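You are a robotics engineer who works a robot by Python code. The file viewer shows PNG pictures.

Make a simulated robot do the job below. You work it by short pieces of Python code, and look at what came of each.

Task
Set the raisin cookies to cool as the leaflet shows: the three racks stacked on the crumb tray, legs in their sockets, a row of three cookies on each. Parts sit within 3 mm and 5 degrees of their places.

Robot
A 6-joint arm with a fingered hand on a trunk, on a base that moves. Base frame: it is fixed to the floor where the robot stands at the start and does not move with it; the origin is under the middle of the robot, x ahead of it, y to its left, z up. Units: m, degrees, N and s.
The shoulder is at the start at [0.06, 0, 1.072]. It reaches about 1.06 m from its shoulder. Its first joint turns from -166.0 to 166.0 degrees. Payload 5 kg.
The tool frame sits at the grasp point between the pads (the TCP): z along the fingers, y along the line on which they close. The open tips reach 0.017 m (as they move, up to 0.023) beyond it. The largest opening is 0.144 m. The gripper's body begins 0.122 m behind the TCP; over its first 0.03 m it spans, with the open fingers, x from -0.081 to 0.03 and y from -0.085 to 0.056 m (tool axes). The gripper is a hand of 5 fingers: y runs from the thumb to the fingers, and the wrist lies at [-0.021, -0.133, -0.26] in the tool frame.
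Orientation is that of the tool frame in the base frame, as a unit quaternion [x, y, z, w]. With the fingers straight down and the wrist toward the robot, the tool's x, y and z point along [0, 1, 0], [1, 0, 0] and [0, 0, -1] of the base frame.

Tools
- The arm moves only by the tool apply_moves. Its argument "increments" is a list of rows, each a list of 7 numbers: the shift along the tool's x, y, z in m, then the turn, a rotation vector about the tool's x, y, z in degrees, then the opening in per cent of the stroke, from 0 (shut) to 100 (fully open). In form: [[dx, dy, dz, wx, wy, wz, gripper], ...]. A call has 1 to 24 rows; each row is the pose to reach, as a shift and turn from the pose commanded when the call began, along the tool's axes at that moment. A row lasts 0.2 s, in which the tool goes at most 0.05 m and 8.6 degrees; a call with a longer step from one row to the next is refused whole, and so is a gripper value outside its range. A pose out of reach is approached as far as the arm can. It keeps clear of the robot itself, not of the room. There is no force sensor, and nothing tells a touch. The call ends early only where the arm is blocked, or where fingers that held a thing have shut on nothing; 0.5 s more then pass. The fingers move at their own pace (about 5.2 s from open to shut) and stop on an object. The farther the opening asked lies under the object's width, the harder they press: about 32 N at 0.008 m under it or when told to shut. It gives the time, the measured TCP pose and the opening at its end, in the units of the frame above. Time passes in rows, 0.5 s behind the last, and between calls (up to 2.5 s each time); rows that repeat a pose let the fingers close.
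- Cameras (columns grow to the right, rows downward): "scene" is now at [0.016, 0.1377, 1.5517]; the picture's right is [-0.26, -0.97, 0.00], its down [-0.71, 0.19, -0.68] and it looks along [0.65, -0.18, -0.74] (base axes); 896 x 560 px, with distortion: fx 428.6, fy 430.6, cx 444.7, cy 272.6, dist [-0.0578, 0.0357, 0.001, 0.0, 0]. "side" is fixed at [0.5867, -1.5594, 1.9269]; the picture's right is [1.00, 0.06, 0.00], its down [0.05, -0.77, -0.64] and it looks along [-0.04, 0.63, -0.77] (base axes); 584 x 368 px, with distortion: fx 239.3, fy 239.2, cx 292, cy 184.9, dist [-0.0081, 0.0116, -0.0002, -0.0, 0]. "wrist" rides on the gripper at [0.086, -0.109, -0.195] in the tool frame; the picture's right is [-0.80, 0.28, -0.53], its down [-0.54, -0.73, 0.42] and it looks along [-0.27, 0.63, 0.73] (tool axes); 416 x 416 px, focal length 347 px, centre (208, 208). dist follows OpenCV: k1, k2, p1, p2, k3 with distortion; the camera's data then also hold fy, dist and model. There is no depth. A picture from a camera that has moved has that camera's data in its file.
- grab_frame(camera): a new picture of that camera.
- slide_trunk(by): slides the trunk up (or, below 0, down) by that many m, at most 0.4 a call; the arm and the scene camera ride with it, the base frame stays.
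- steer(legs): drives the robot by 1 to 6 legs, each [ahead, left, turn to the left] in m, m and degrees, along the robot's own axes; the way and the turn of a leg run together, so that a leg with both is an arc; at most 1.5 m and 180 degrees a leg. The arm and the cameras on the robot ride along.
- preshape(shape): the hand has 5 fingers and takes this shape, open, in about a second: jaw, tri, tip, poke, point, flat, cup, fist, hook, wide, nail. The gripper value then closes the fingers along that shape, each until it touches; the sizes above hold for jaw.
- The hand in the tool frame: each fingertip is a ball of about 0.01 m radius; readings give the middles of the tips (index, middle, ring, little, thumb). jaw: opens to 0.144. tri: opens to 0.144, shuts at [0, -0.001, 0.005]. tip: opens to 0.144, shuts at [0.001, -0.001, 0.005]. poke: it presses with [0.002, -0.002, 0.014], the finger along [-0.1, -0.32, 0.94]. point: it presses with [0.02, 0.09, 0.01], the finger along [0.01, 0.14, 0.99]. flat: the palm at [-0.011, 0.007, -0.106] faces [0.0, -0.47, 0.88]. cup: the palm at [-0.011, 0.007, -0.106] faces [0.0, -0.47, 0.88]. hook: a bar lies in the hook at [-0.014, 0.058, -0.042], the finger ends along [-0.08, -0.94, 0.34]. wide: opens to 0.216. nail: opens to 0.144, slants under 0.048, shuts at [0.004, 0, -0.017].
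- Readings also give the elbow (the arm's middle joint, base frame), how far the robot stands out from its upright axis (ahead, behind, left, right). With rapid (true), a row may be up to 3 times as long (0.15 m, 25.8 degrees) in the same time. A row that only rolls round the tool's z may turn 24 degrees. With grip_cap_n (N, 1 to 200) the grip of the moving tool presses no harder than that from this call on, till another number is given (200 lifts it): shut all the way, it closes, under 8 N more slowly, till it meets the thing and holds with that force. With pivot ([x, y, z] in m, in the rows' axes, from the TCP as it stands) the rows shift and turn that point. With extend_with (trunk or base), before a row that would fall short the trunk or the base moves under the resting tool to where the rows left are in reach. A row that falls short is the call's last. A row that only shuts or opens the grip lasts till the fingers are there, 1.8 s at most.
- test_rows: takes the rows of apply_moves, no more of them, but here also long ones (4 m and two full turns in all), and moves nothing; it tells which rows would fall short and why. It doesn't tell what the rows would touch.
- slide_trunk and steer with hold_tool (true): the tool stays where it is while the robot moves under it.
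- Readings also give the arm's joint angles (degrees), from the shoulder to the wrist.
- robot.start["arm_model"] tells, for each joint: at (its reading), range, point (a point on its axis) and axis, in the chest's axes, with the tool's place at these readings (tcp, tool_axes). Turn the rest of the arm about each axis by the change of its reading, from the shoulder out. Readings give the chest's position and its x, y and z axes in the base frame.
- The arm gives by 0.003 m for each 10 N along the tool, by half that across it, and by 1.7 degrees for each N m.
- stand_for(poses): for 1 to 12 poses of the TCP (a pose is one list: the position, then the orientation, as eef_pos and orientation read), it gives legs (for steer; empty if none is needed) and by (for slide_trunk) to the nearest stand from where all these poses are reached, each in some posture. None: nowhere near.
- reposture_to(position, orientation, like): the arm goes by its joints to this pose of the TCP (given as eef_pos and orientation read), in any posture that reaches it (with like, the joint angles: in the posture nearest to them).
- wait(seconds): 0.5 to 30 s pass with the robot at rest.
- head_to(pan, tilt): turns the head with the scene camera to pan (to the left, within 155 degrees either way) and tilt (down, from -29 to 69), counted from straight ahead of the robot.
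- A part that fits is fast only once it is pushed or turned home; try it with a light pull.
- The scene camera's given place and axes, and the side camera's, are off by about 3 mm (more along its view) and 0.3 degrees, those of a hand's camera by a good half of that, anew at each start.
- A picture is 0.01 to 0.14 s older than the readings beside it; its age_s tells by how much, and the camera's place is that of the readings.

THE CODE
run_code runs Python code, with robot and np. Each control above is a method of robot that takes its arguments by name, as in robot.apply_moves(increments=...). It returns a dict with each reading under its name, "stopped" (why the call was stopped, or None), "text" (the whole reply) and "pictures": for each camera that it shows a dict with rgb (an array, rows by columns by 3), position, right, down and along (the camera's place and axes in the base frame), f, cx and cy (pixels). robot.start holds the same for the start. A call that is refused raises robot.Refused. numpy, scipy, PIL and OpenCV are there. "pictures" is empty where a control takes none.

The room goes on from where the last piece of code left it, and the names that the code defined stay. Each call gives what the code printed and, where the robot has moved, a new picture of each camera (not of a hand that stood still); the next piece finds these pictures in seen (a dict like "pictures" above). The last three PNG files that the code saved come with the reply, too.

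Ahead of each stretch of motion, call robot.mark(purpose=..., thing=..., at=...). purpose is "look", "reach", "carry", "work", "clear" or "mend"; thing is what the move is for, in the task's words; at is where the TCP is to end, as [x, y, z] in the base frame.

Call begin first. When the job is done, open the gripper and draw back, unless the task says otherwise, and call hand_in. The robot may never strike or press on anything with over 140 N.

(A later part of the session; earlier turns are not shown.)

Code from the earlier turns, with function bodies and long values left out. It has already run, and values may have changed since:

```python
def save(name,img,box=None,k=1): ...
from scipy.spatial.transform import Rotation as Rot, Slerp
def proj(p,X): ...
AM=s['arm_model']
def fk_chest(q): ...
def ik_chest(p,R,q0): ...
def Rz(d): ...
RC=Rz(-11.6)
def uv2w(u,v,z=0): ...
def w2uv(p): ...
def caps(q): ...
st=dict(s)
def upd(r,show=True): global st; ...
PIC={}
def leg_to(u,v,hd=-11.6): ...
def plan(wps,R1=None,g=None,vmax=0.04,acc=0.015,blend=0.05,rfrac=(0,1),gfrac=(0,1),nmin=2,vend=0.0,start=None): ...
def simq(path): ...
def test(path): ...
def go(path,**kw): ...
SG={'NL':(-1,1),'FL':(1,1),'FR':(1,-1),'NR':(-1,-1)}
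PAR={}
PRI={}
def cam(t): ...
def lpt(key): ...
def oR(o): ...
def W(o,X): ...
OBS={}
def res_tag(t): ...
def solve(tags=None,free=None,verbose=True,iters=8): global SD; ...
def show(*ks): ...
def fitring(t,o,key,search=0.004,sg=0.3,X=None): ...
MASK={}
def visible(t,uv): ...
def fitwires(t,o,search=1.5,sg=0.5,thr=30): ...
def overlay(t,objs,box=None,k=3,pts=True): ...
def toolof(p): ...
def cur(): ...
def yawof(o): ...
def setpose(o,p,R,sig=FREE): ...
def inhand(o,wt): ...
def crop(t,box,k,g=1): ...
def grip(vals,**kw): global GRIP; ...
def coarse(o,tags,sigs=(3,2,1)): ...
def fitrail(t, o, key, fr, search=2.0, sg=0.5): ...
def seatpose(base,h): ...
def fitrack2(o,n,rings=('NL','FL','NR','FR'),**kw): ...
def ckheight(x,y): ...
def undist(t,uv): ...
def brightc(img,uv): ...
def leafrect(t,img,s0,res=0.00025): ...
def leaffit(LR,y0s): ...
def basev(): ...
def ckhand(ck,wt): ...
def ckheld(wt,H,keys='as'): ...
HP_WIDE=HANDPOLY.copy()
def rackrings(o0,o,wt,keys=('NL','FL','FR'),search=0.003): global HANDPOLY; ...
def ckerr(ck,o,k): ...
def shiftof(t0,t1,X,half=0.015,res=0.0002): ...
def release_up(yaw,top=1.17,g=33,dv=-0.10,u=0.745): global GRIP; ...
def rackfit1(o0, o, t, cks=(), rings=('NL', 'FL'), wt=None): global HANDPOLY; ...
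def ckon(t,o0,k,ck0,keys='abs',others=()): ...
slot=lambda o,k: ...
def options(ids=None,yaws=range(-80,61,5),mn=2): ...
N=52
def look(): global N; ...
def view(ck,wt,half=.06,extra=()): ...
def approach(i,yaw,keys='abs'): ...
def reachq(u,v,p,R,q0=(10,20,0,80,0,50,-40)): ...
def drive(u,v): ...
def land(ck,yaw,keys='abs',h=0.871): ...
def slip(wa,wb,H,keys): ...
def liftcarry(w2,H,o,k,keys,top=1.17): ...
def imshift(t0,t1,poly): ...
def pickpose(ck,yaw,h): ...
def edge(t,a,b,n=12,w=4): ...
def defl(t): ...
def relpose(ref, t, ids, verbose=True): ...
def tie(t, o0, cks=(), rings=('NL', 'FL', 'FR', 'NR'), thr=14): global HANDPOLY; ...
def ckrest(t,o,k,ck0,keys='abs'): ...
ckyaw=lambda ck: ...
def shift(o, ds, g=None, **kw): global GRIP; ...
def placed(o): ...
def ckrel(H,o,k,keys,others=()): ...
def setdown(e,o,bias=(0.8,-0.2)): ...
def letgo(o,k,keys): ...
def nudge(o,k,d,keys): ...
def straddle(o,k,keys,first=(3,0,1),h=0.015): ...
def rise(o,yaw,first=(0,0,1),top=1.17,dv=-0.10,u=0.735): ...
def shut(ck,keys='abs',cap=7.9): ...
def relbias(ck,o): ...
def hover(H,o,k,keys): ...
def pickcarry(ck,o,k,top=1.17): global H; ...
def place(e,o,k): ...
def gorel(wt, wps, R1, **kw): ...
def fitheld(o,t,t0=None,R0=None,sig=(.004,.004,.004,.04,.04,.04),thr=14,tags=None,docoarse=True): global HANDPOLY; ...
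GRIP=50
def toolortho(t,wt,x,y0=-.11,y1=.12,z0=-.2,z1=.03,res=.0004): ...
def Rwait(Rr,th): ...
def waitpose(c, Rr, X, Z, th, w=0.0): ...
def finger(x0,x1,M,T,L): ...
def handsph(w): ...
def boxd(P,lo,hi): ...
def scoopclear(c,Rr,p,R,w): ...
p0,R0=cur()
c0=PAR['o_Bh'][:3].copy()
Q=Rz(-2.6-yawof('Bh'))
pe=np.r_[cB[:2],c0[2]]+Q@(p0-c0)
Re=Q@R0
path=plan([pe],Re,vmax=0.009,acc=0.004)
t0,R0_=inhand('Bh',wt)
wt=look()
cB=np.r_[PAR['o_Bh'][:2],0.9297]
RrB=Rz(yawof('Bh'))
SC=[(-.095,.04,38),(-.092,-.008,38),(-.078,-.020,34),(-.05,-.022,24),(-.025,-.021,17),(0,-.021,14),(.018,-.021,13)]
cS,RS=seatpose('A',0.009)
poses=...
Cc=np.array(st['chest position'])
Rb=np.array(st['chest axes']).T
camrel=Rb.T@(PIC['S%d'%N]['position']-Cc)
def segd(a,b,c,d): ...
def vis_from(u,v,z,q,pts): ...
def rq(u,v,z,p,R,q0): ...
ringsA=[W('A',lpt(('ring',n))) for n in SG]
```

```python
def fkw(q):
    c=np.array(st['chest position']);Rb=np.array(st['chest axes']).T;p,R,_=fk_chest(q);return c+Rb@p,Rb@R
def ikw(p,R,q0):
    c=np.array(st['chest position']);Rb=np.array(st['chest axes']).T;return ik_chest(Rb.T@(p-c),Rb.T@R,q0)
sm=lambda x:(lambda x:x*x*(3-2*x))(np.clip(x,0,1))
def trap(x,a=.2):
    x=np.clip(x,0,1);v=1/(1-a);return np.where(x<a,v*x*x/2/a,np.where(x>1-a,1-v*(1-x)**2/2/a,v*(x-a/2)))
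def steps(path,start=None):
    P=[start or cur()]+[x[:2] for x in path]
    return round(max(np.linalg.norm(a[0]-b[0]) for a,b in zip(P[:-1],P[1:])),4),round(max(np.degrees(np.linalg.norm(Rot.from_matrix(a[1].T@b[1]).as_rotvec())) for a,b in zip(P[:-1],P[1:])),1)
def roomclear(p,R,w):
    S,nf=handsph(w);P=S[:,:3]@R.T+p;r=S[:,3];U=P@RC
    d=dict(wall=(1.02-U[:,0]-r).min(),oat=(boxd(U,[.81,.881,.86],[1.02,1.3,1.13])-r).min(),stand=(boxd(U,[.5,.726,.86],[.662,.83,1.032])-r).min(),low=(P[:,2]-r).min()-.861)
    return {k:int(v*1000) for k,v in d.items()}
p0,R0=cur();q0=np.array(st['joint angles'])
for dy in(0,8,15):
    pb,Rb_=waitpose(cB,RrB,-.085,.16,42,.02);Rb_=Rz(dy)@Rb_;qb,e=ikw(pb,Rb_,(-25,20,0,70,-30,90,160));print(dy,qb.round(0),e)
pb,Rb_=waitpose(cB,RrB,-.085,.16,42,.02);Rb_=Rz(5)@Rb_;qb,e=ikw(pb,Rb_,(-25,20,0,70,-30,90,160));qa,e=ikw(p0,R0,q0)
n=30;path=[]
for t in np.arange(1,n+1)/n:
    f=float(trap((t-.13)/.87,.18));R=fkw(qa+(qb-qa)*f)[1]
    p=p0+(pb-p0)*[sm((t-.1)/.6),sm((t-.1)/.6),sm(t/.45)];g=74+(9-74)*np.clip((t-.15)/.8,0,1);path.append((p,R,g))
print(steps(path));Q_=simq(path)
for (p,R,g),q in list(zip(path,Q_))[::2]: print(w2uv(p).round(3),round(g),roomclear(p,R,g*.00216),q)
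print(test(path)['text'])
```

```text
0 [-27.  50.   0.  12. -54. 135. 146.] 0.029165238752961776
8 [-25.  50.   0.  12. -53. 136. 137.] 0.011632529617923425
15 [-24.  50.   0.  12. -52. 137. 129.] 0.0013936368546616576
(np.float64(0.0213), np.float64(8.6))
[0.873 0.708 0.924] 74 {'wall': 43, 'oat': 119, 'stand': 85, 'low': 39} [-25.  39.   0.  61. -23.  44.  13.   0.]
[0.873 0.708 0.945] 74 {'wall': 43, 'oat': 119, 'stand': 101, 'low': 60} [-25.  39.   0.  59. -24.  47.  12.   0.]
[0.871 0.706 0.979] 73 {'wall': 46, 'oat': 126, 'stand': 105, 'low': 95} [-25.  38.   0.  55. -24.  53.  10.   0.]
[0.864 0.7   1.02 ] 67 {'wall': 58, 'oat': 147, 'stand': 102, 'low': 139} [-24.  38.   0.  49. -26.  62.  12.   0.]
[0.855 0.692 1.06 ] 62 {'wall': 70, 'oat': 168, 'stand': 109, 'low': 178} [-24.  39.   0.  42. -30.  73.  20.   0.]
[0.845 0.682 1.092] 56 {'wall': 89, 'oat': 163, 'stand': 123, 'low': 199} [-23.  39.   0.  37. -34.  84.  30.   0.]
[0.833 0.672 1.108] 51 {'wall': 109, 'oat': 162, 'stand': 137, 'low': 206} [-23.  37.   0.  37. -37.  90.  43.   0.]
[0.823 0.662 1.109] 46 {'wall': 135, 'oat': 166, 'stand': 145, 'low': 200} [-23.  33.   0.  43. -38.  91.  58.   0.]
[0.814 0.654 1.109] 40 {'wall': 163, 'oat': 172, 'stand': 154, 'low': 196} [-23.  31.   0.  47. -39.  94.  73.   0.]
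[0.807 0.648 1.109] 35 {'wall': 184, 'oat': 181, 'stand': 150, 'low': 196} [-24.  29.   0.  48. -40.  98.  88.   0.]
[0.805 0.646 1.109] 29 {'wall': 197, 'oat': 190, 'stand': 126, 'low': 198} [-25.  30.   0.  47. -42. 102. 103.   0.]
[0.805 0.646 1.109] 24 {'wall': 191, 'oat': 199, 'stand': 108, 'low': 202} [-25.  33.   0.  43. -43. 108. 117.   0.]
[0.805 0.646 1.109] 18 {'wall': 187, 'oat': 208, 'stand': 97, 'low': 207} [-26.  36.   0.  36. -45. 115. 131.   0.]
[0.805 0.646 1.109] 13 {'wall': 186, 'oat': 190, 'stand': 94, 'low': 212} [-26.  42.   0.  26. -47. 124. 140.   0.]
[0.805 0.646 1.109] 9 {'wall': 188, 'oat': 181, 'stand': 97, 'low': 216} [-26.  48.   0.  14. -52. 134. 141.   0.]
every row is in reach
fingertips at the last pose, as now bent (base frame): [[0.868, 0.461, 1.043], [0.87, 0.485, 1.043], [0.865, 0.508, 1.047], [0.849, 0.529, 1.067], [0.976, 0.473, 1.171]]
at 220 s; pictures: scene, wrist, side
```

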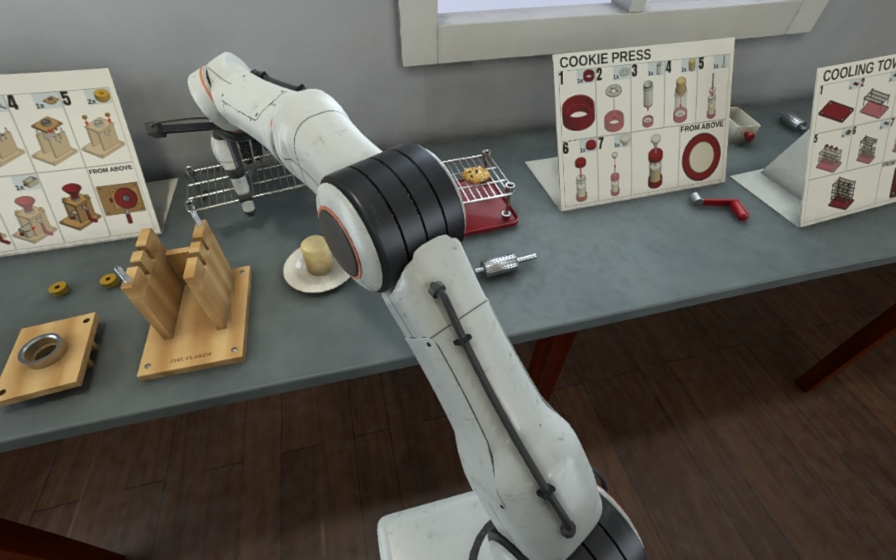

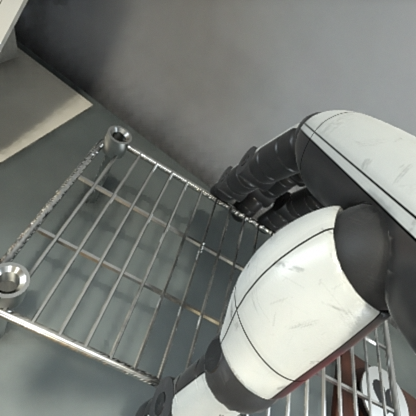

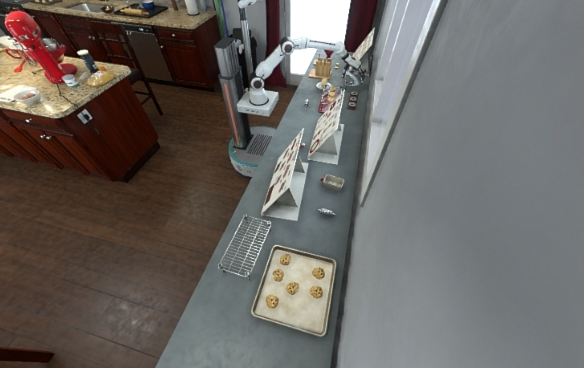

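```python
pb,Rb_=waitpose(cB,RrB,-.095,.10,34,.02);Rb_=Rz(3)@Rb_;qb,e=ikw(pb,Rb_,(-25,20,0,70,-30,90,160));qa,e=ikw(p0,R0,q0);print(qb)
n=34;path=[]
for t in np.arange(1,n+1)/n:
    f=float(trap((t-.10)/.90,.16));R=fkw(qa+(qb-qa)*f)[1]
    p=p0+(pb-p0)*[sm((t-.12)/.8),sm((t-.1)/.6),sm(t/.3)];g=74+(9-74)*np.clip((t-.15)/.7,0,1);path.append((p,R,g))
print(steps(path));Q_=simq(path)
for (p,R,g),q in list(zip(path,Q_))[1::2]: print(w2uv(p).round(3),round(g),roomclear(p,R,g*.00216),q)
print(test(path)['text'])
```

```text
[-27.4657  25.3709   0.      62.7504 -31.1112  87.4931 171.4112]
(np.float64(0.0188), np.float64(6.9))
[0.873 0.708 0.934] 74 {'wall': 43, 'oat': 119, 'stand': 93, 'low': 49} [-25.  39.   0.  60. -24.  46.  13.   0.]
[0.873 0.708 0.965] 74 {'wall': 43, 'oat': 121, 'stand': 105, 'low': 80} [-25.  39.   0.  56. -24.  51.  10.   0.]
[0.872 0.706 1.002] 72 {'wall': 47, 'oat': 134, 'stand': 106, 'low': 119} [-24.  39.   0.  50. -25.  58.  11.   0.]
[0.869 0.701 1.034] 66 {'wall': 54, 'oat': 159, 'stand': 108, 'low': 156} [-24.  39.   0.  46. -26.  64.  17.   0.]
[0.864 0.695 1.049] 61 {'wall': 65, 'oat': 157, 'stand': 116, 'low': 161} [-23.  37.   0.  46. -26.  68.  28.   0.]
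[0.858 0.687 1.05 ] 55 {'wall': 78, 'oat': 154, 'stand': 121, 'low': 151} [-22.  35.   0.  51. -25.  68.  41.   0.]
[0.851 0.678 1.05 ] 50 {'wall': 95, 'oat': 155, 'stand': 127, 'low': 142} [-21.  31.   0.  56. -25.  68.  54.   0.]
[0.843 0.67  1.05 ] 44 {'wall': 116, 'oat': 160, 'stand': 134, 'low': 136} [-21.  28.   0.  61. -25.  68.  67.   0.]
[0.834 0.662 1.05 ] 39 {'wall': 139, 'oat': 168, 'stand': 140, 'low': 133} [-21.  26.   0.  65. -25.  68.  81.   0.]
[0.825 0.655 1.05 ] 33 {'wall': 161, 'oat': 178, 'stand': 145, 'low': 132} [-22.  23.   0.  68. -25.  69.  94.   0.]
[0.816 0.65  1.05 ] 28 {'wall': 178, 'oat': 188, 'stand': 133, 'low': 134} [-22.  22.   0.  71. -26.  71. 108.   0.]
[0.808 0.647 1.05 ] 22 {'wall': 193, 'oat': 198, 'stand': 111, 'low': 138} [-23.  21.   0.  72. -27.  73. 122.   0.]
[0.801 0.646 1.05 ] 17 {'wall': 199, 'oat': 206, 'stand': 89, 'low': 142} [-25.  21.   0.  72. -28.  76. 136.   0.]
[0.796 0.645 1.05 ] 11 {'wall': 201, 'oat': 207, 'stand': 68, 'low': 145} [-26.  21.   0.  70. -29.  79. 149.   0.]
[0.793 0.644 1.05 ] 9 {'wall': 203, 'oat': 194, 'stand': 52, 'low': 148} [-27.  23.   0.  67. -30.  83. 161.   0.]
[0.792 0.644 1.05 ] 9 {'wall': 202, 'oat': 186, 'stand': 46, 'low': 149} [-27.  25.   0.  64. -31.  86. 169.   0.]
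[0.792 0.644 1.05 ] 9 {'wall': 202, 'oat': 183, 'stand': 45, 'low': 150} [-27.  25.   0.  63. -31.  87. 171.   0.]
every row is in reach
fingertips at the last pose, as now bent (base frame): [[0.864, 0.463, 0.979], [0.866, 0.487, 0.978], [0.862, 0.51, 0.982], [0.844, 0.532, 1.0], [0.955, 0.471, 1.118]]
at 220 s; pictures: scene, wrist, side
```

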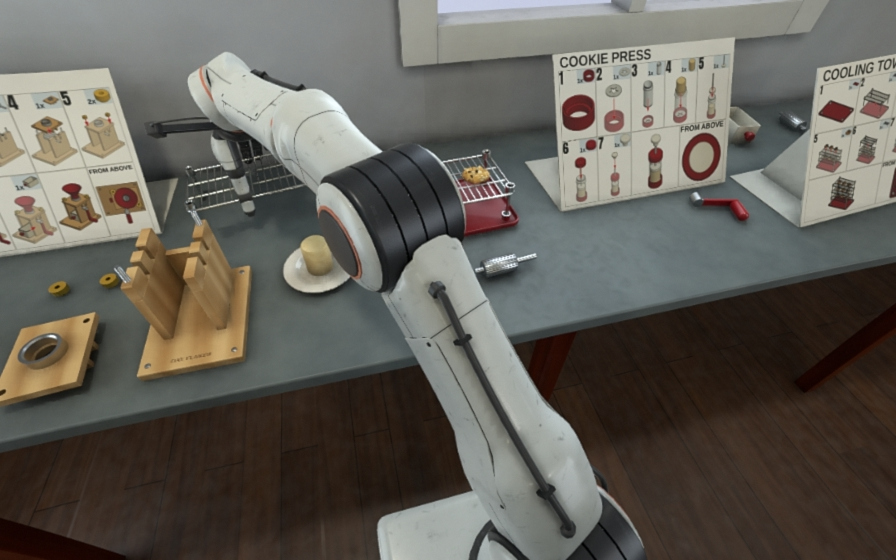

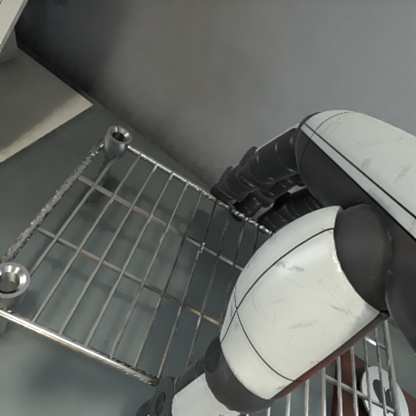

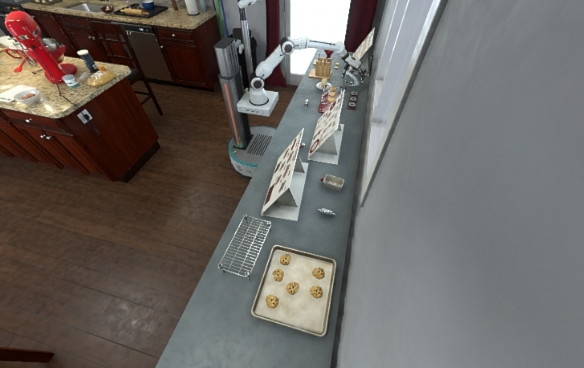

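```python
p0,R0=cur();pu=p0+[-.003,-.002,.085]
robot.mark(purpose='clear',thing='second rack',at=pu.tolist())
r=grip([74]);r=go(plan([pu],vmax=.03,acc=.012));wt=look()
setpose('B',cB,RrB,[.004,.004,.0002,.0005,.0005,.05]);HANDPOLY=HP_WIDE;fitrack2('B',N,rings=('NL','FL'),docoarse=False);print(w2uv(PAR['o_B'][:3]))
save('a.png',overlay(wt,['B'],k=2,pts=False))
```

```text
t 222.3 None w 0.1581 [[0.0087, 0.0891, -0.0005], [-0.0164, 0.0903, 0.0014], [-0.0387, 0.0896, -0.0037], [-0.0606, 0.0837, -0.0289], [-0.0003, -0.0914, -0.0013]]
t 224.2 rows 7 pos [0.9945, 0.5177, 1.0077] err mm [-0.6  0.   1.5] rot err [-0.07  0.01 -0.09] w 0.1581 q [-24.6, 38.7, 0.0, 50.1, -24.7, 57.3, 6.2] chest [0.1332, 0.3396, 0.9512]
rms {'S92': 2.39, 'W92': 1.08}
[22, 21]
o_B [994.87 488.02 929.81  -0.01   0.    -2.85] +- [0.17 0.11 0.08 0.03 0.03 0.11]
[0.8764 0.6781 0.9298]
at 224 s; pictures: scene, wrist, side, a.png
```

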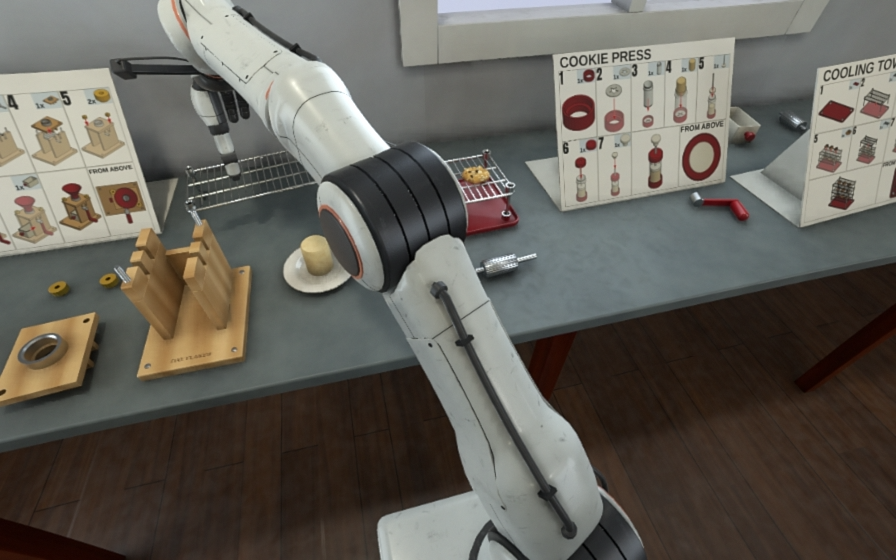

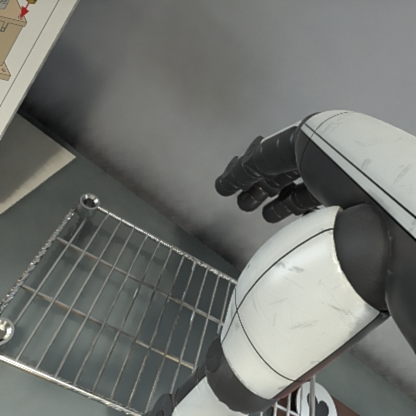

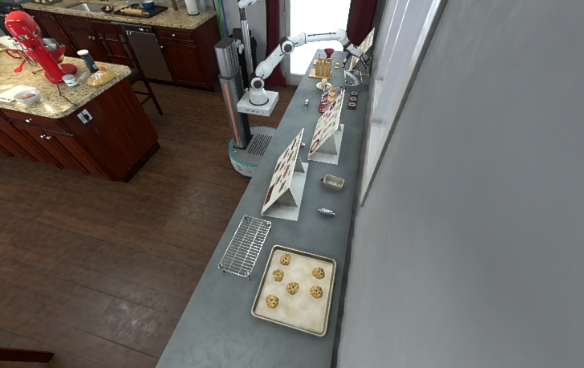

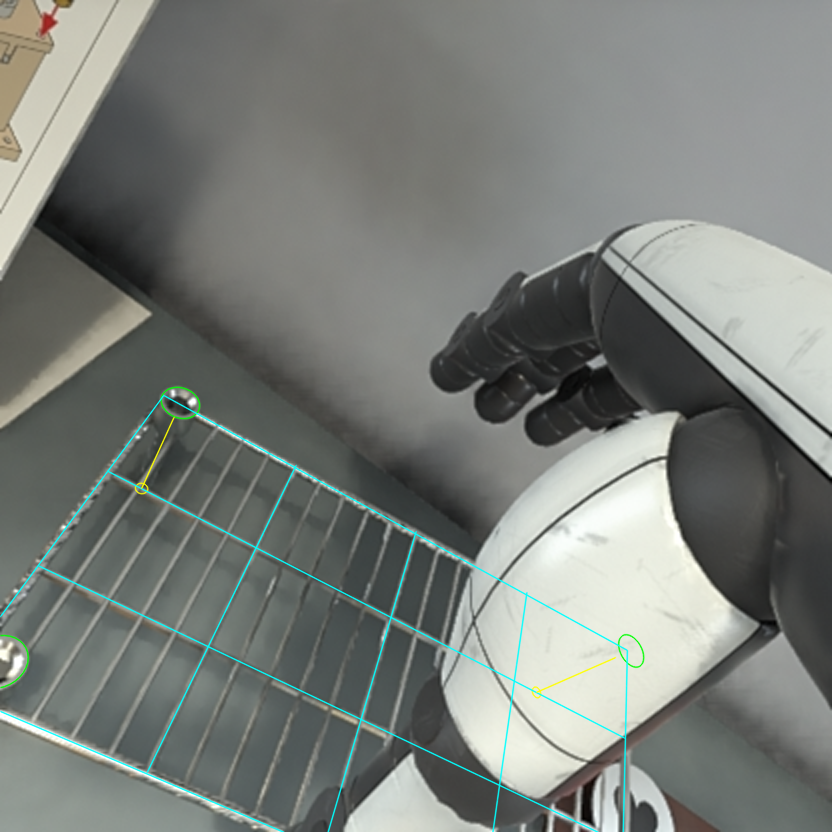

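```python
cB=np.r_[PAR['o_B'][:2],0.9297];RrB=Rz(yawof('B'))
p0,R0=cur();q0=np.array(st['joint angles'])
pb,Rb_=waitpose(cB,RrB,-.095,.105,36,.02);Rb_=Rz(7)@Rb_;qb,e=ikw(pb,Rb_,(-25,20,0,70,-30,90,160));qa,e=ikw(p0,R0,q0);print(qb)
n=24;path=[]
for t in np.arange(1,n+1)/n:
    f=float(trap(t,.14));R=fkw(qa+(qb-qa)*f)[1]
    p=p0+(pb-p0)*[sm(t/.95),sm(t/.7),sm(t/.25)];g=74+(9-74)*np.clip(t/.8,0,1);path.append((p,R,g))
print(steps(path));cl=[roomclear(p,R,g*.00216) for p,R,g in path];print({k:min(c[k] for c in cl) for k in cl[0]})
robot.mark(purpose='reach',thing='second rack',at=waitpose(cB,RrB,.018,-.0105,10)[0].tolist())
if steps(path)[1]<8.55:
    r=go(path)
    if r and not r['stopped']:
        r=upd(robot.steer(legs=[leg_to(0.06,0.62)],hold_tool=True));print(basev())
    wt=look()
```

```text
[-26.1491  26.5055   0.      59.7242 -30.6184  91.8784 163.7352]
(np.float64(0.012), np.float64(8.4))
{'wall': 50, 'oat': 140, 'stand': 53, 'low': 127}
t 229.4 rows 24 pos [0.9076, 0.4699, 1.053] err mm [1.8 0.9 1.1] rot err [ 0.1   0.16 -0.02] w 0.0191 q [-26.0, 27.3, 0.0, 58.6, -30.6, 92.4, 163.3] chest [0.1329, 0.3396, 0.9512]
{'stopped': None, 't': 235.3, 'eef_pos': [0.9081, 0.4732, 1.0535], 'orientation': [0.65, -0.61, 0.309, -0.331], 'grip_width': 0.0191, 'joint angles': [-0.9, 15.3, 0.0, 75.5, -20.7, 86.5, 139.5], 'robot x, y, heading': [0.1846, 0.599, -11.9], 'chest position': [0.1821, 0.5967, 0.9516]}
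[0.0584 0.6211]
at 235 s; pictures: scene, wrist, side
```

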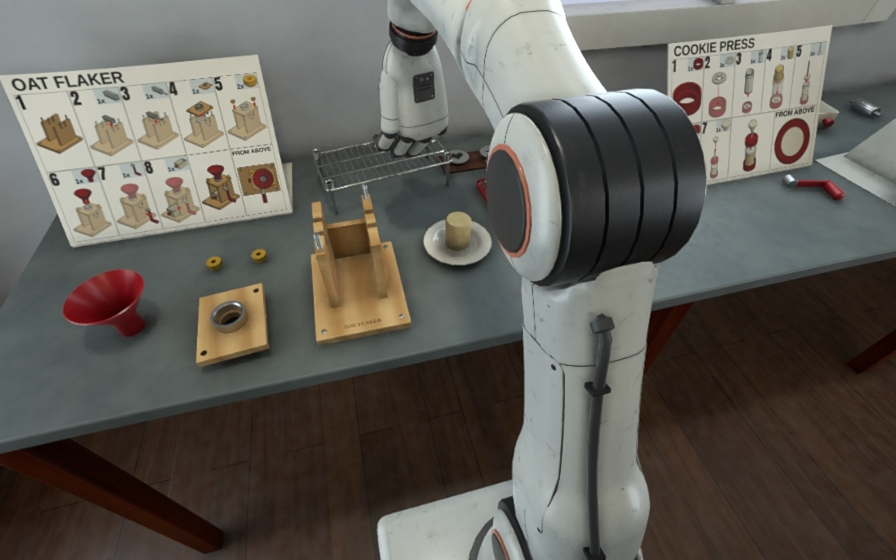

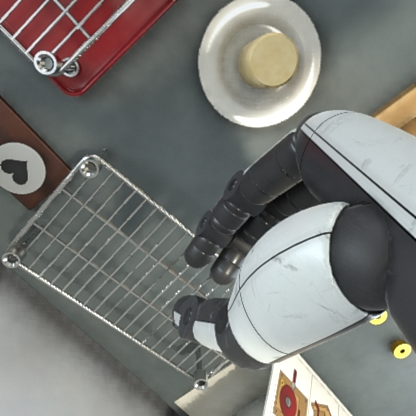

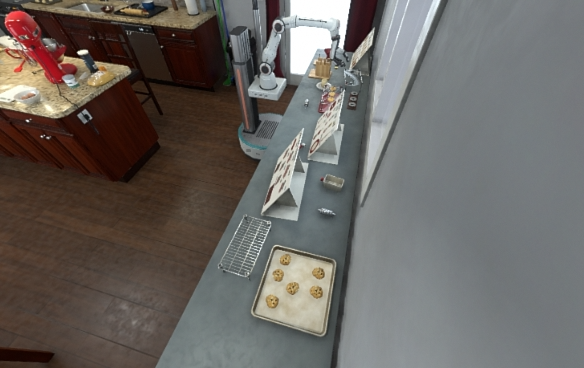

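```python
HP_WAIT=[(416,128),(330,104),(305,112),(290,128),(232,168),(200,215),(181,250),(184,268),(205,275),(212,292),(178,290),(168,310),(174,335),(220,360),(240,374),(275,368),(370,322),(385,318),(400,345),(416,365)]
HP_OPEN=HP_WIDE;HP_WIDE=HP_WAIT;HANDPOLY=HP_WAIT
setpose('B',cB,RrB,[.006,.006,.0005,.002,.002,.05])
fitrack2('B',N,rings=('NL','FL','NR'),rings_w=('NR','FR','FL'));print(w2uv(PAR['o_B'][:3]),PAR['n_S%d'%N],PAR['n_W%d'%N])
save('a.png',overlay(wt,['B','A'],k=2,pts=False));save('b.png',overlay('S%d'%N,['B'],box=(280,60,520,280),k=4,pts=False))
```

```text
rms {'S93': 2.09, 'W93': 1.03}
[2, 29]
o_B [994.69 487.75 929.99   0.08  -0.11  -2.66] +- [0.13 0.1  0.09 0.08 0.09 0.08]
[0.8763 0.6778 0.93  ] [0. 0. 0. 0. 0. 0.] [0. 0. 0. 0. 0. 0.]
at 235 s; pictures: a.png, b.png
```

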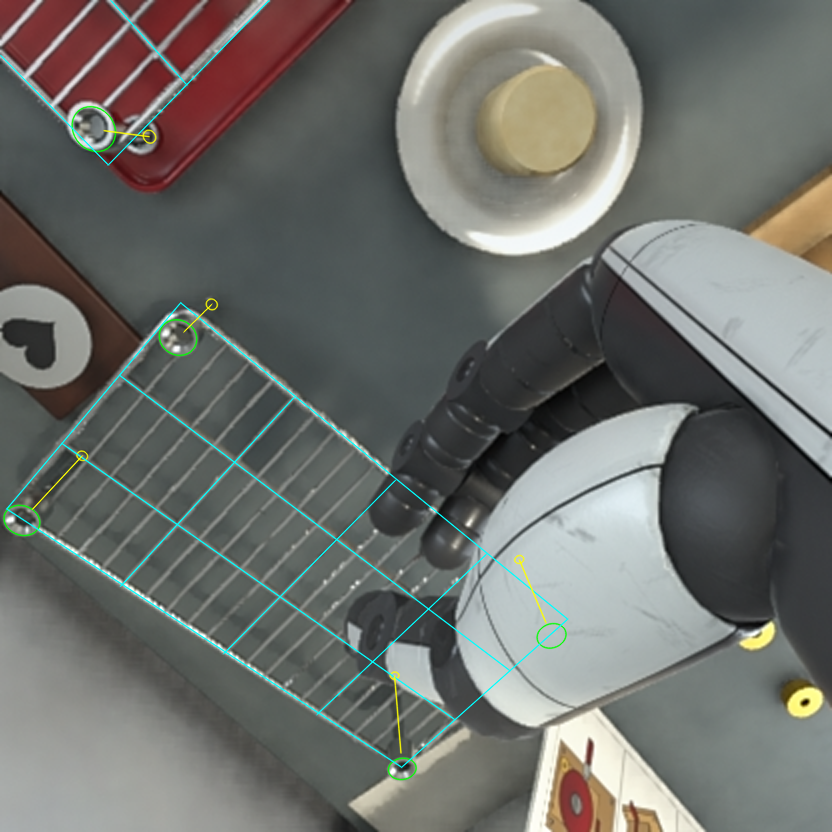

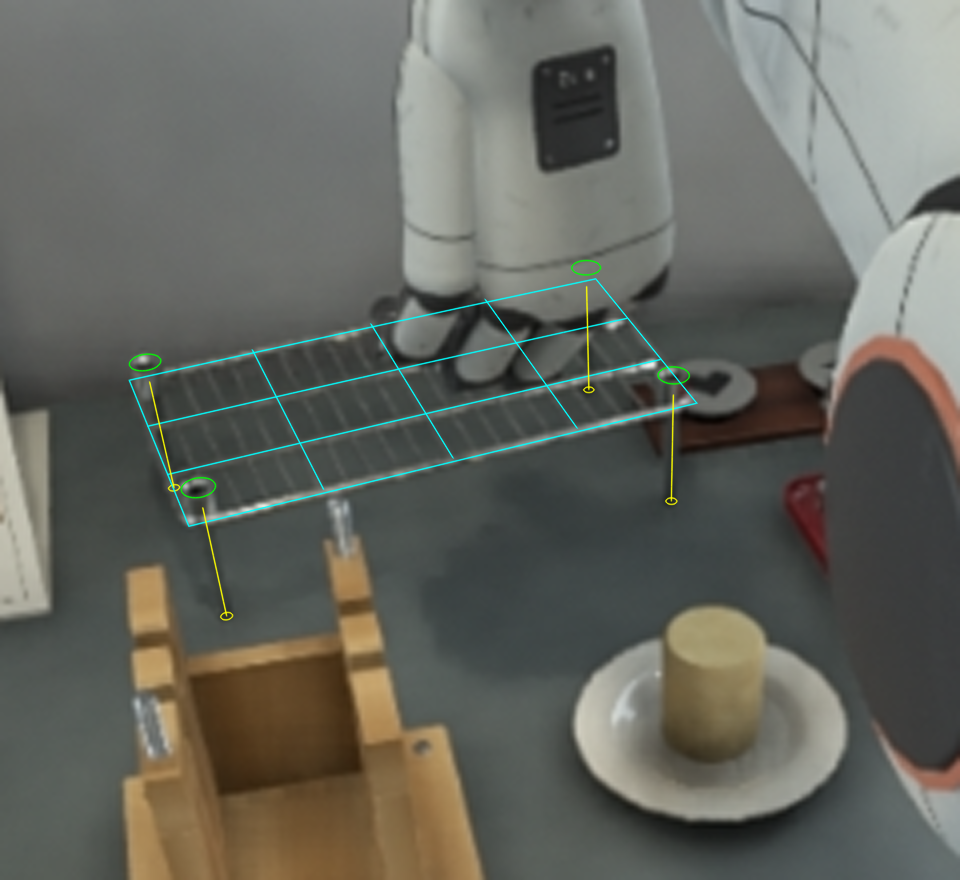

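```python
from scipy.interpolate import PchipInterpolator
def scooppath(c,Rr,keys,n,w=0.019,g=None,a=.3):
    # keys: X,Z,pitch ; starts from the present pose, whose offset from the first key fades out
    K=np.array(keys,float);s=np.r_[0,np.cumsum(np.linalg.norm(np.diff(K*[1,1,.0012],axis=0),axis=1))];f=PchipInterpolator(s/s[-1],K)
    p0,R0=cur();pk,Rk=waitpose(c,Rr,*K[0],w);dp=p0-pk;dr=Rot.from_matrix(R0@Rk.T).as_rotvec();out=[]
    for t in np.arange(1,n+1)/n:
        x=float(trap(t,a));p,R=waitpose(c,Rr,*f(x),w);k=1-sm(x/.6)
        out.append((p+dp*k,Rot.from_rotvec(dr*k).as_matrix()@R,GRIP if g is None else g))
    return out
def relpose(c,Rr,p,R,w=0.019):
    L=Rr.T@(p+R@[0,0.010+w/2,0.006]-c);z=Rr.T@R[:,2];x=Rr.T@R[:,0]
    return dict(X=round(L[0],4),Y=round(L[1],4),Z=round(L[2],4),pitch=round(np.degrees(np.arctan2(-z[2],z[0])),2),yaw=round(np.degrees(np.arcsin(x[0])),2),roll=round(np.degrees(np.arcsin(x[2])),2))
cB=np.r_[PAR['o_B'][:2],0.9298];RrB=Rz(yawof('B'));print(relpose(cB,RrB,*cur()),st['fingertips'])
path=scooppath(cB,RrB,[(-.095,.105,36),(-.093,.04,38),(-.091,-.005,37),(-.078,-.0195,33)],13)
for p,R,g in path: print(scoopclear(cB,RrB,p,R,.019))
print(steps(path));r=go(path);wt=look()
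fitrack2('B',N,rings=('NL','FL'),rings_w=('NR','FR'),docoarse=False);print(relpose(PAR['o_B'][:3],oR('B'),*cur()),st['fingertips'])
save('a.png',overlay(wt,['B'],k=2,pts=False));save('b.png',crop('S%d'%N,(280,80,520,300),4,.7))
```

```text
{'X': np.float64(-0.0942), 'Y': np.float64(-0.0212), 'Z': np.float64(0.1047), 'pitch': np.float64(36.19), 'yaw': np.float64(6.52), 'roll': np.float64(-0.11)} [[0.0078, 0.0196, 0.006], [-0.0146, 0.0185, 0.0063], [-0.0393, 0.0207, 0.0003], [-0.0599, 0.0235, -0.0169], [0.0008, -0.0209, 0.0048]]
{'counter': 155, 'fingers': 95, 'thumb': 125, 'dough': 116, 'plate': 143, 'stand': 59}
{'counter': 150, 'fingers': 90, 'thumb': 119, 'dough': 112, 'plate': 138, 'stand': 57}
{'counter': 141, 'fingers': 81, 'thumb': 110, 'dough': 105, 'plate': 129, 'stand': 50}
{'counter': 129, 'fingers': 69, 'thumb': 97, 'dough': 97, 'plate': 118, 'stand': 42}
{'counter': 115, 'fingers': 56, 'thumb': 83, 'dough': 87, 'plate': 105, 'stand': 34}
{'counter': 101, 'fingers': 42, 'thumb': 68, 'dough': 77, 'plate': 92, 'stand': 28}
{'counter': 87, 'fingers': 30, 'thumb': 54, 'dough': 67, 'plate': 79, 'stand': 27}
{'counter': 71, 'fingers': 18, 'thumb': 39, 'dough': 56, 'plate': 66, 'stand': 22}
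{'counter': 56, 'fingers': 11, 'thumb': 25, 'dough': 46, 'plate': 55, 'stand': 21}
{'counter': 45, 'fingers': 10, 'thumb': 14, 'dough': 38, 'plate': 46, 'stand': 21}
{'counter': 36, 'fingers': 8, 'thumb': 8, 'dough': 34, 'plate': 43, 'stand': 22}
{'counter': 31, 'fingers': 8, 'thumb': 5, 'dough': 31, 'plate': 42, 'stand': 23}
{'counter': 29, 'fingers': 8, 'thumb': 4, 'dough': 30, 'plate': 41, 'stand': 23}
(np.float64(0.015), np.float64(1.8))
t 238.3 rows 13 pos [0.9226, 0.4672, 0.9286] err mm [ 0.5 -0.1  0.9] rot err [ 0.02  0.13 -0.15] w 0.0191 q [-2.3, 17.3, 0.0, 91.2, -13.4, 60.6, 155.7] chest [0.1822, 0.5966, 0.9516]
rms {'S94': 2.69, 'W94': 2.19}
[0, 27]
o_B [995.2  487.5  930.21   0.22  -0.01  -2.82] +- [0.18 0.09 0.09 0.08 0.09 0.1 ]
{'X': np.float64(-0.0781), 'Y': np.float64(-0.0236), 'Z': np.float64(-0.0189), 'pitch': np.float64(33.15), 'yaw': np.float64(-0.01), 'roll': np.float64(0.24)} [[0.0078, 0.0196, 0.006], [-0.0146, 0.0185, 0.0063], [-0.0393, 0.0207, 0.0003], [-0.0599, 0.0235, -0.0169], [0.0008, -0.0209, 0.0048]]
at 238 s; pictures: scene, wrist, side, a.png, b.png
```

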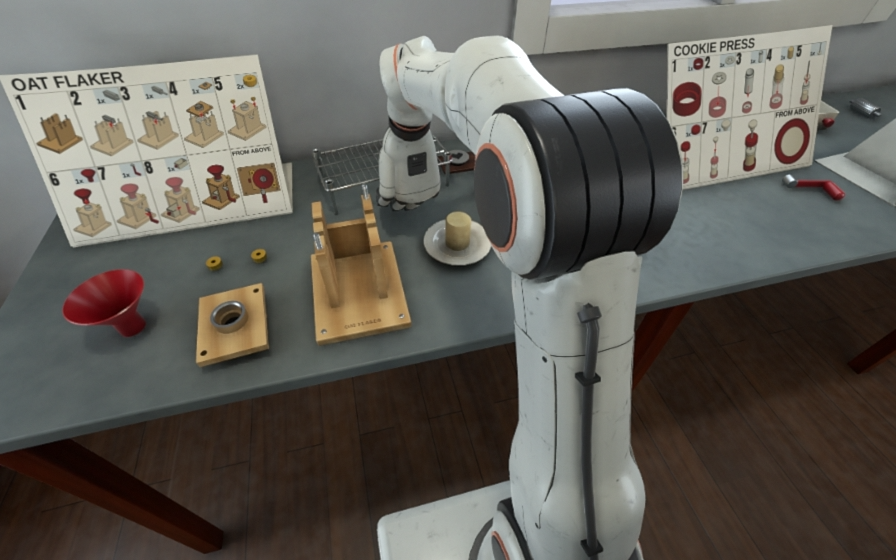

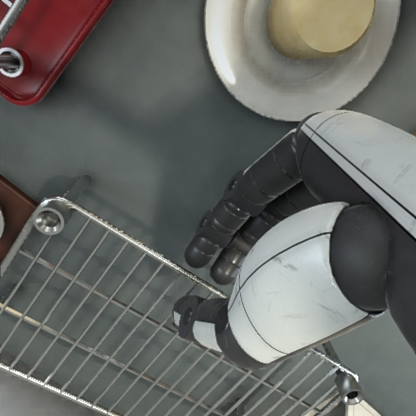

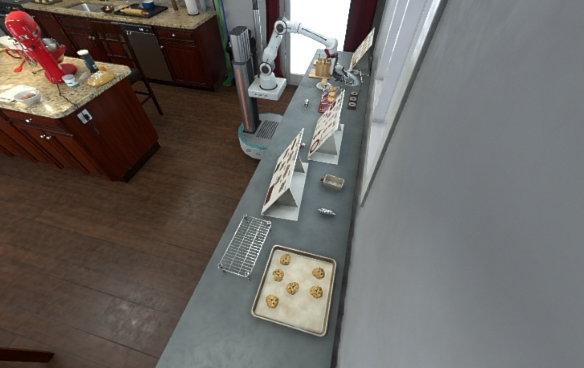

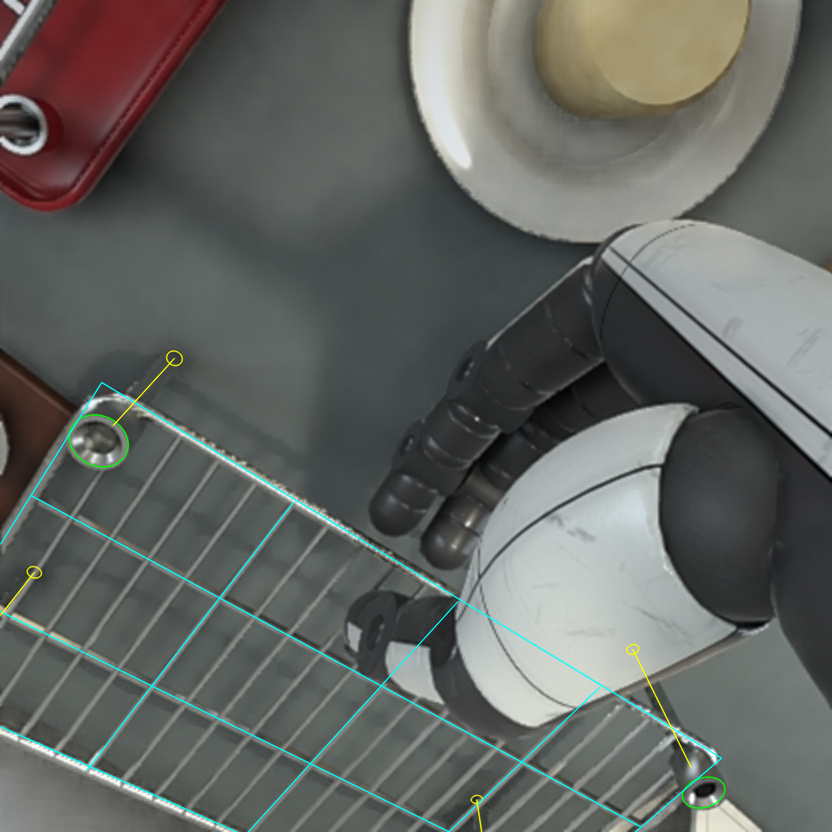

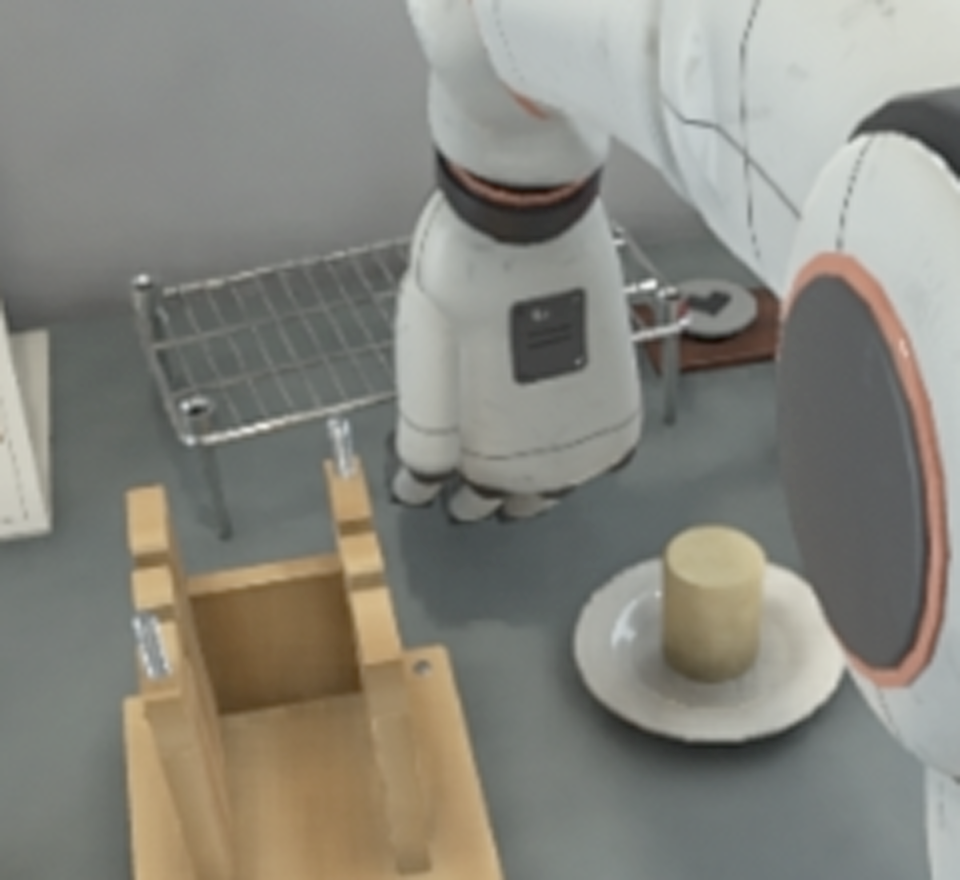

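```python
path=scooppath(cB,RrB,[(-.078,-.0195,33),(-.05,-.0215,23),(-.025,-.0205,16.5),(0,-.0195,13.5),(.016,-.0195,12)],12,a=.25)
for p,R,g in path: print(scoopclear(cB,RrB,p,R,.019))
print(steps(path));r=go(path);wt=look()
def fitw(o,t,c,Rr,sig=(.004,.004,.004,.04,.04,.04),rings=('NR','FR'),docoarse=True,thr=14,legs=False):
    global HANDPOLY
    HANDPOLY=HP_WAIT;setpose(o,c,Rr,list(sig));OBS[t]={k:v for k,v in OBS.get(t,{}).items() if k[0]!=o};MASK.setdefault(t,[])
    if docoarse:
        PRI['o_'+o]=(PRI['o_'+o][0],np.ones(6));coarse(o,[t]);PRI['o_'+o]=(PRI['o_'+o][0],np.array(sig))
    for sr in(3,2,1.5):
        n=fitwires(t,o,sr,sg=0.5,thr=thr)
        for k in rings:
            X=W(o,lpt(('ring',k)))
            if visible(t,proj(cam(t),X+np.array([[.006,0,0],[-.006,0,0],[0,.006,0],[0,-.006,0]]))).all(): fitring(t,o,('ring',k),0.003 if sr>2 else .002,0.4)
        if sr<3:
            for key in [('R',1),('R',-1)]: fitrail(t,o,key,(np.arange(1,18)+.5)/20)
            for key in [('E',1),('E',-1)]: fitrail(t,o,key,[.2,.27,.42,.5,.58,.74,.82])
        solve([t],['o_'+o],verbose=False)
    print(n,'med res',np.median(abs(np.concatenate(res_tag(t)))).round(2));show('o_'+o)
    p,R=toolof(PIC[t]);print('tips in rack',(((np.array(PIC[t]['st']['fingertips'])@R.T+p-PAR['o_'+o][:3])@oR(o))*1000).round(1).tolist(),{k:float(v) for k,v in relpose(PAR['o_'+o][:3],oR(o),p,R,0).items()})
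fitw('Bh',wt,cB,RrB)
save('a.png',overlay(wt,['Bh'],k=2,pts=False));save('b.png',crop('S%d'%N,(280,80,520,300),4,.7))
```

```text
{'counter': 29, 'fingers': 7, 'thumb': 4, 'dough': 31, 'plate': 43, 'stand': 24}
{'counter': 27, 'fingers': 5, 'thumb': 5, 'dough': 30, 'plate': 43, 'stand': 25}
{'counter': 23, 'fingers': 6, 'thumb': 5, 'dough': 30, 'plate': 43, 'stand': 28}
{'counter': 19, 'fingers': 2, 'thumb': 5, 'dough': 33, 'plate': 42, 'stand': 33}
{'counter': 16, 'fingers': 2, 'thumb': 5, 'dough': 38, 'plate': 41, 'stand': 38}
{'counter': 13, 'fingers': 4, 'thumb': 6, 'dough': 46, 'plate': 39, 'stand': 42}
{'counter': 12, 'fingers': 5, 'thumb': 7, 'dough': 54, 'plate': 41, 'stand': 47}
{'counter': 11, 'fingers': 6, 'thumb': 8, 'dough': 63, 'plate': 46, 'stand': 53}
{'counter': 11, 'fingers': 5, 'thumb': 8, 'dough': 73, 'plate': 52, 'stand': 57}
{'counter': 10, 'fingers': 2, 'thumb': 8, 'dough': 80, 'plate': 58, 'stand': 58}
{'counter': 9, 'fingers': 0, 'thumb': 9, 'dough': 84, 'plate': 62, 'stand': 58}
{'counter': 9, 'fingers': -1, 'thumb': 9, 'dough': 86, 'plate': 64, 'stand': 58}
(np.float64(0.0104), np.float64(3.4))
t 241.0 rows 12 pos [1.0078, 0.4652, 0.9304] err mm [-0.8  0.8 -1.6] rot err [-0.03 -0.08 -0.08] w 0.0191 q [-2.4, 21.1, 0.0, 96.0, 4.9, 25.8, 158.0] chest [0.1823, 0.5966, 0.9516]
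51 med res 0.52
o_Bh [994.47 488.03 927.87   0.09   0.12  -2.65] +- [0.2  0.05 0.13 0.06 0.1  0.06]
tips in rack [[15.4, -30.8, -19.1], [15.9, -8.4, -18.2], [9.6, 16.3, -19.2], [-7.7, 36.9, -18.4], [22.5, -23.8, 20.7]] {'X': 0.0173, 'Y': -0.023, 'Z': -0.0098, 'pitch': 11.8, 'yaw': -0.09, 'roll': 0.12}
at 241 s; pictures: scene, wrist, side, a.png, b.png
```

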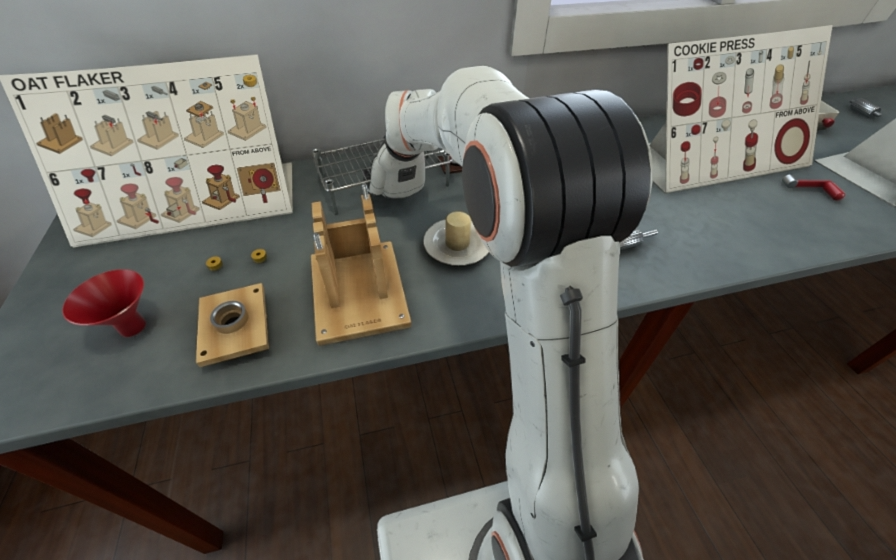

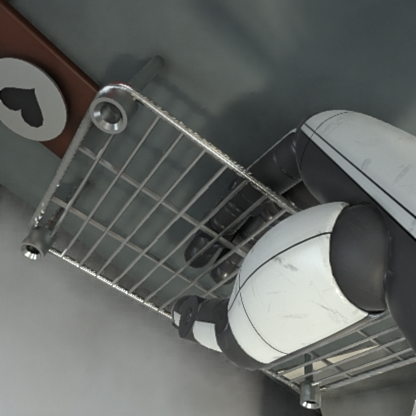

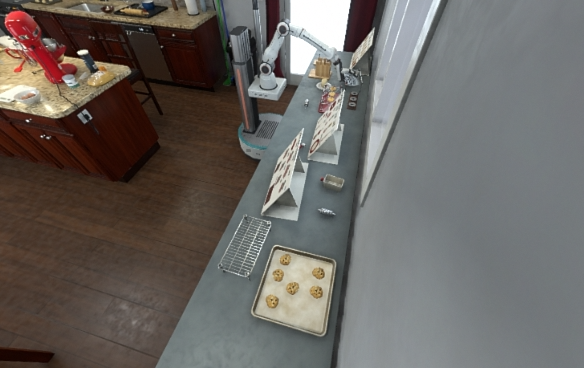

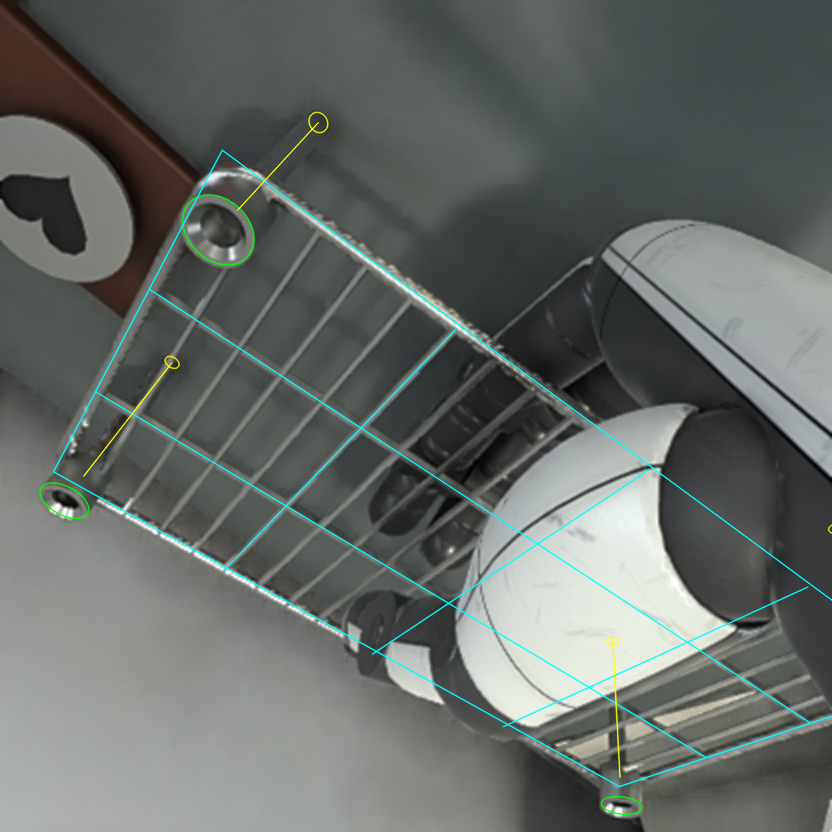

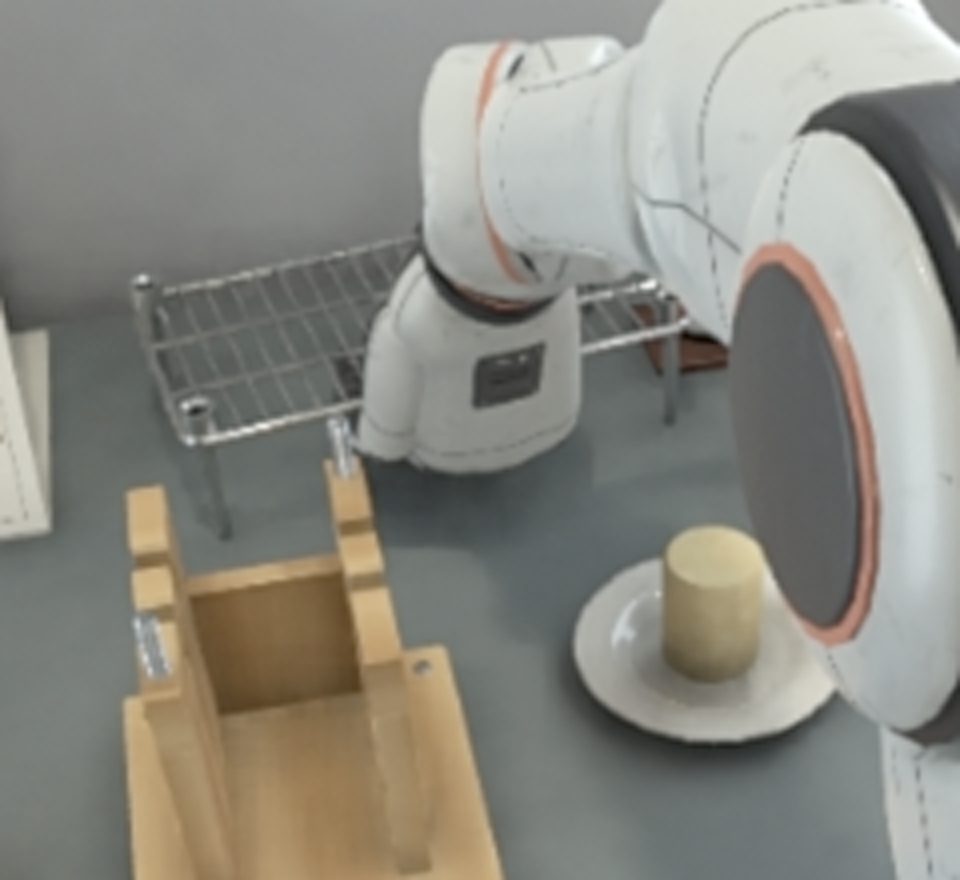

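```python
r=grip([0],grip_cap_n=5);wt=look()
fitw('Bh',wt,PAR['o_Bh'][:3],oR('Bh'),rings=('NR','FR','FL'))
save('a.png',overlay(wt,['Bh'],k=2,pts=False));save('b.png',crop(wt,(130,130,330,370),4,.6))
```

```text
t 243.1 None w 0.0008 [[0.009, 0.0117, 0.0059], [-0.0164, 0.0108, 0.0059], [-0.0391, 0.0119, 0.0012], [-0.0612, 0.0183, -0.0171], [0.0004, -0.0106, 0.0043]]
52 med res 0.63
o_Bh [994.9  488.64 930.97   0.45  -1.02  -3.47] +- [0.17 0.05 0.13 0.05 0.09 0.05]
tips in rack [[15.8, -32.4, -12.7], [15.7, -7.0, -12.1], [10.6, 15.7, -12.3], [-8.9, 37.5, -14.6], [19.1, -23.6, 9.3]] {'X': 0.0162, 'Y': -0.0234, 'Z': -0.0112, 'pitch': 12.88, 'yaw': 0.64, 'roll': 0.47}
at 243 s; pictures: scene, wrist, side, a.png, b.png
```

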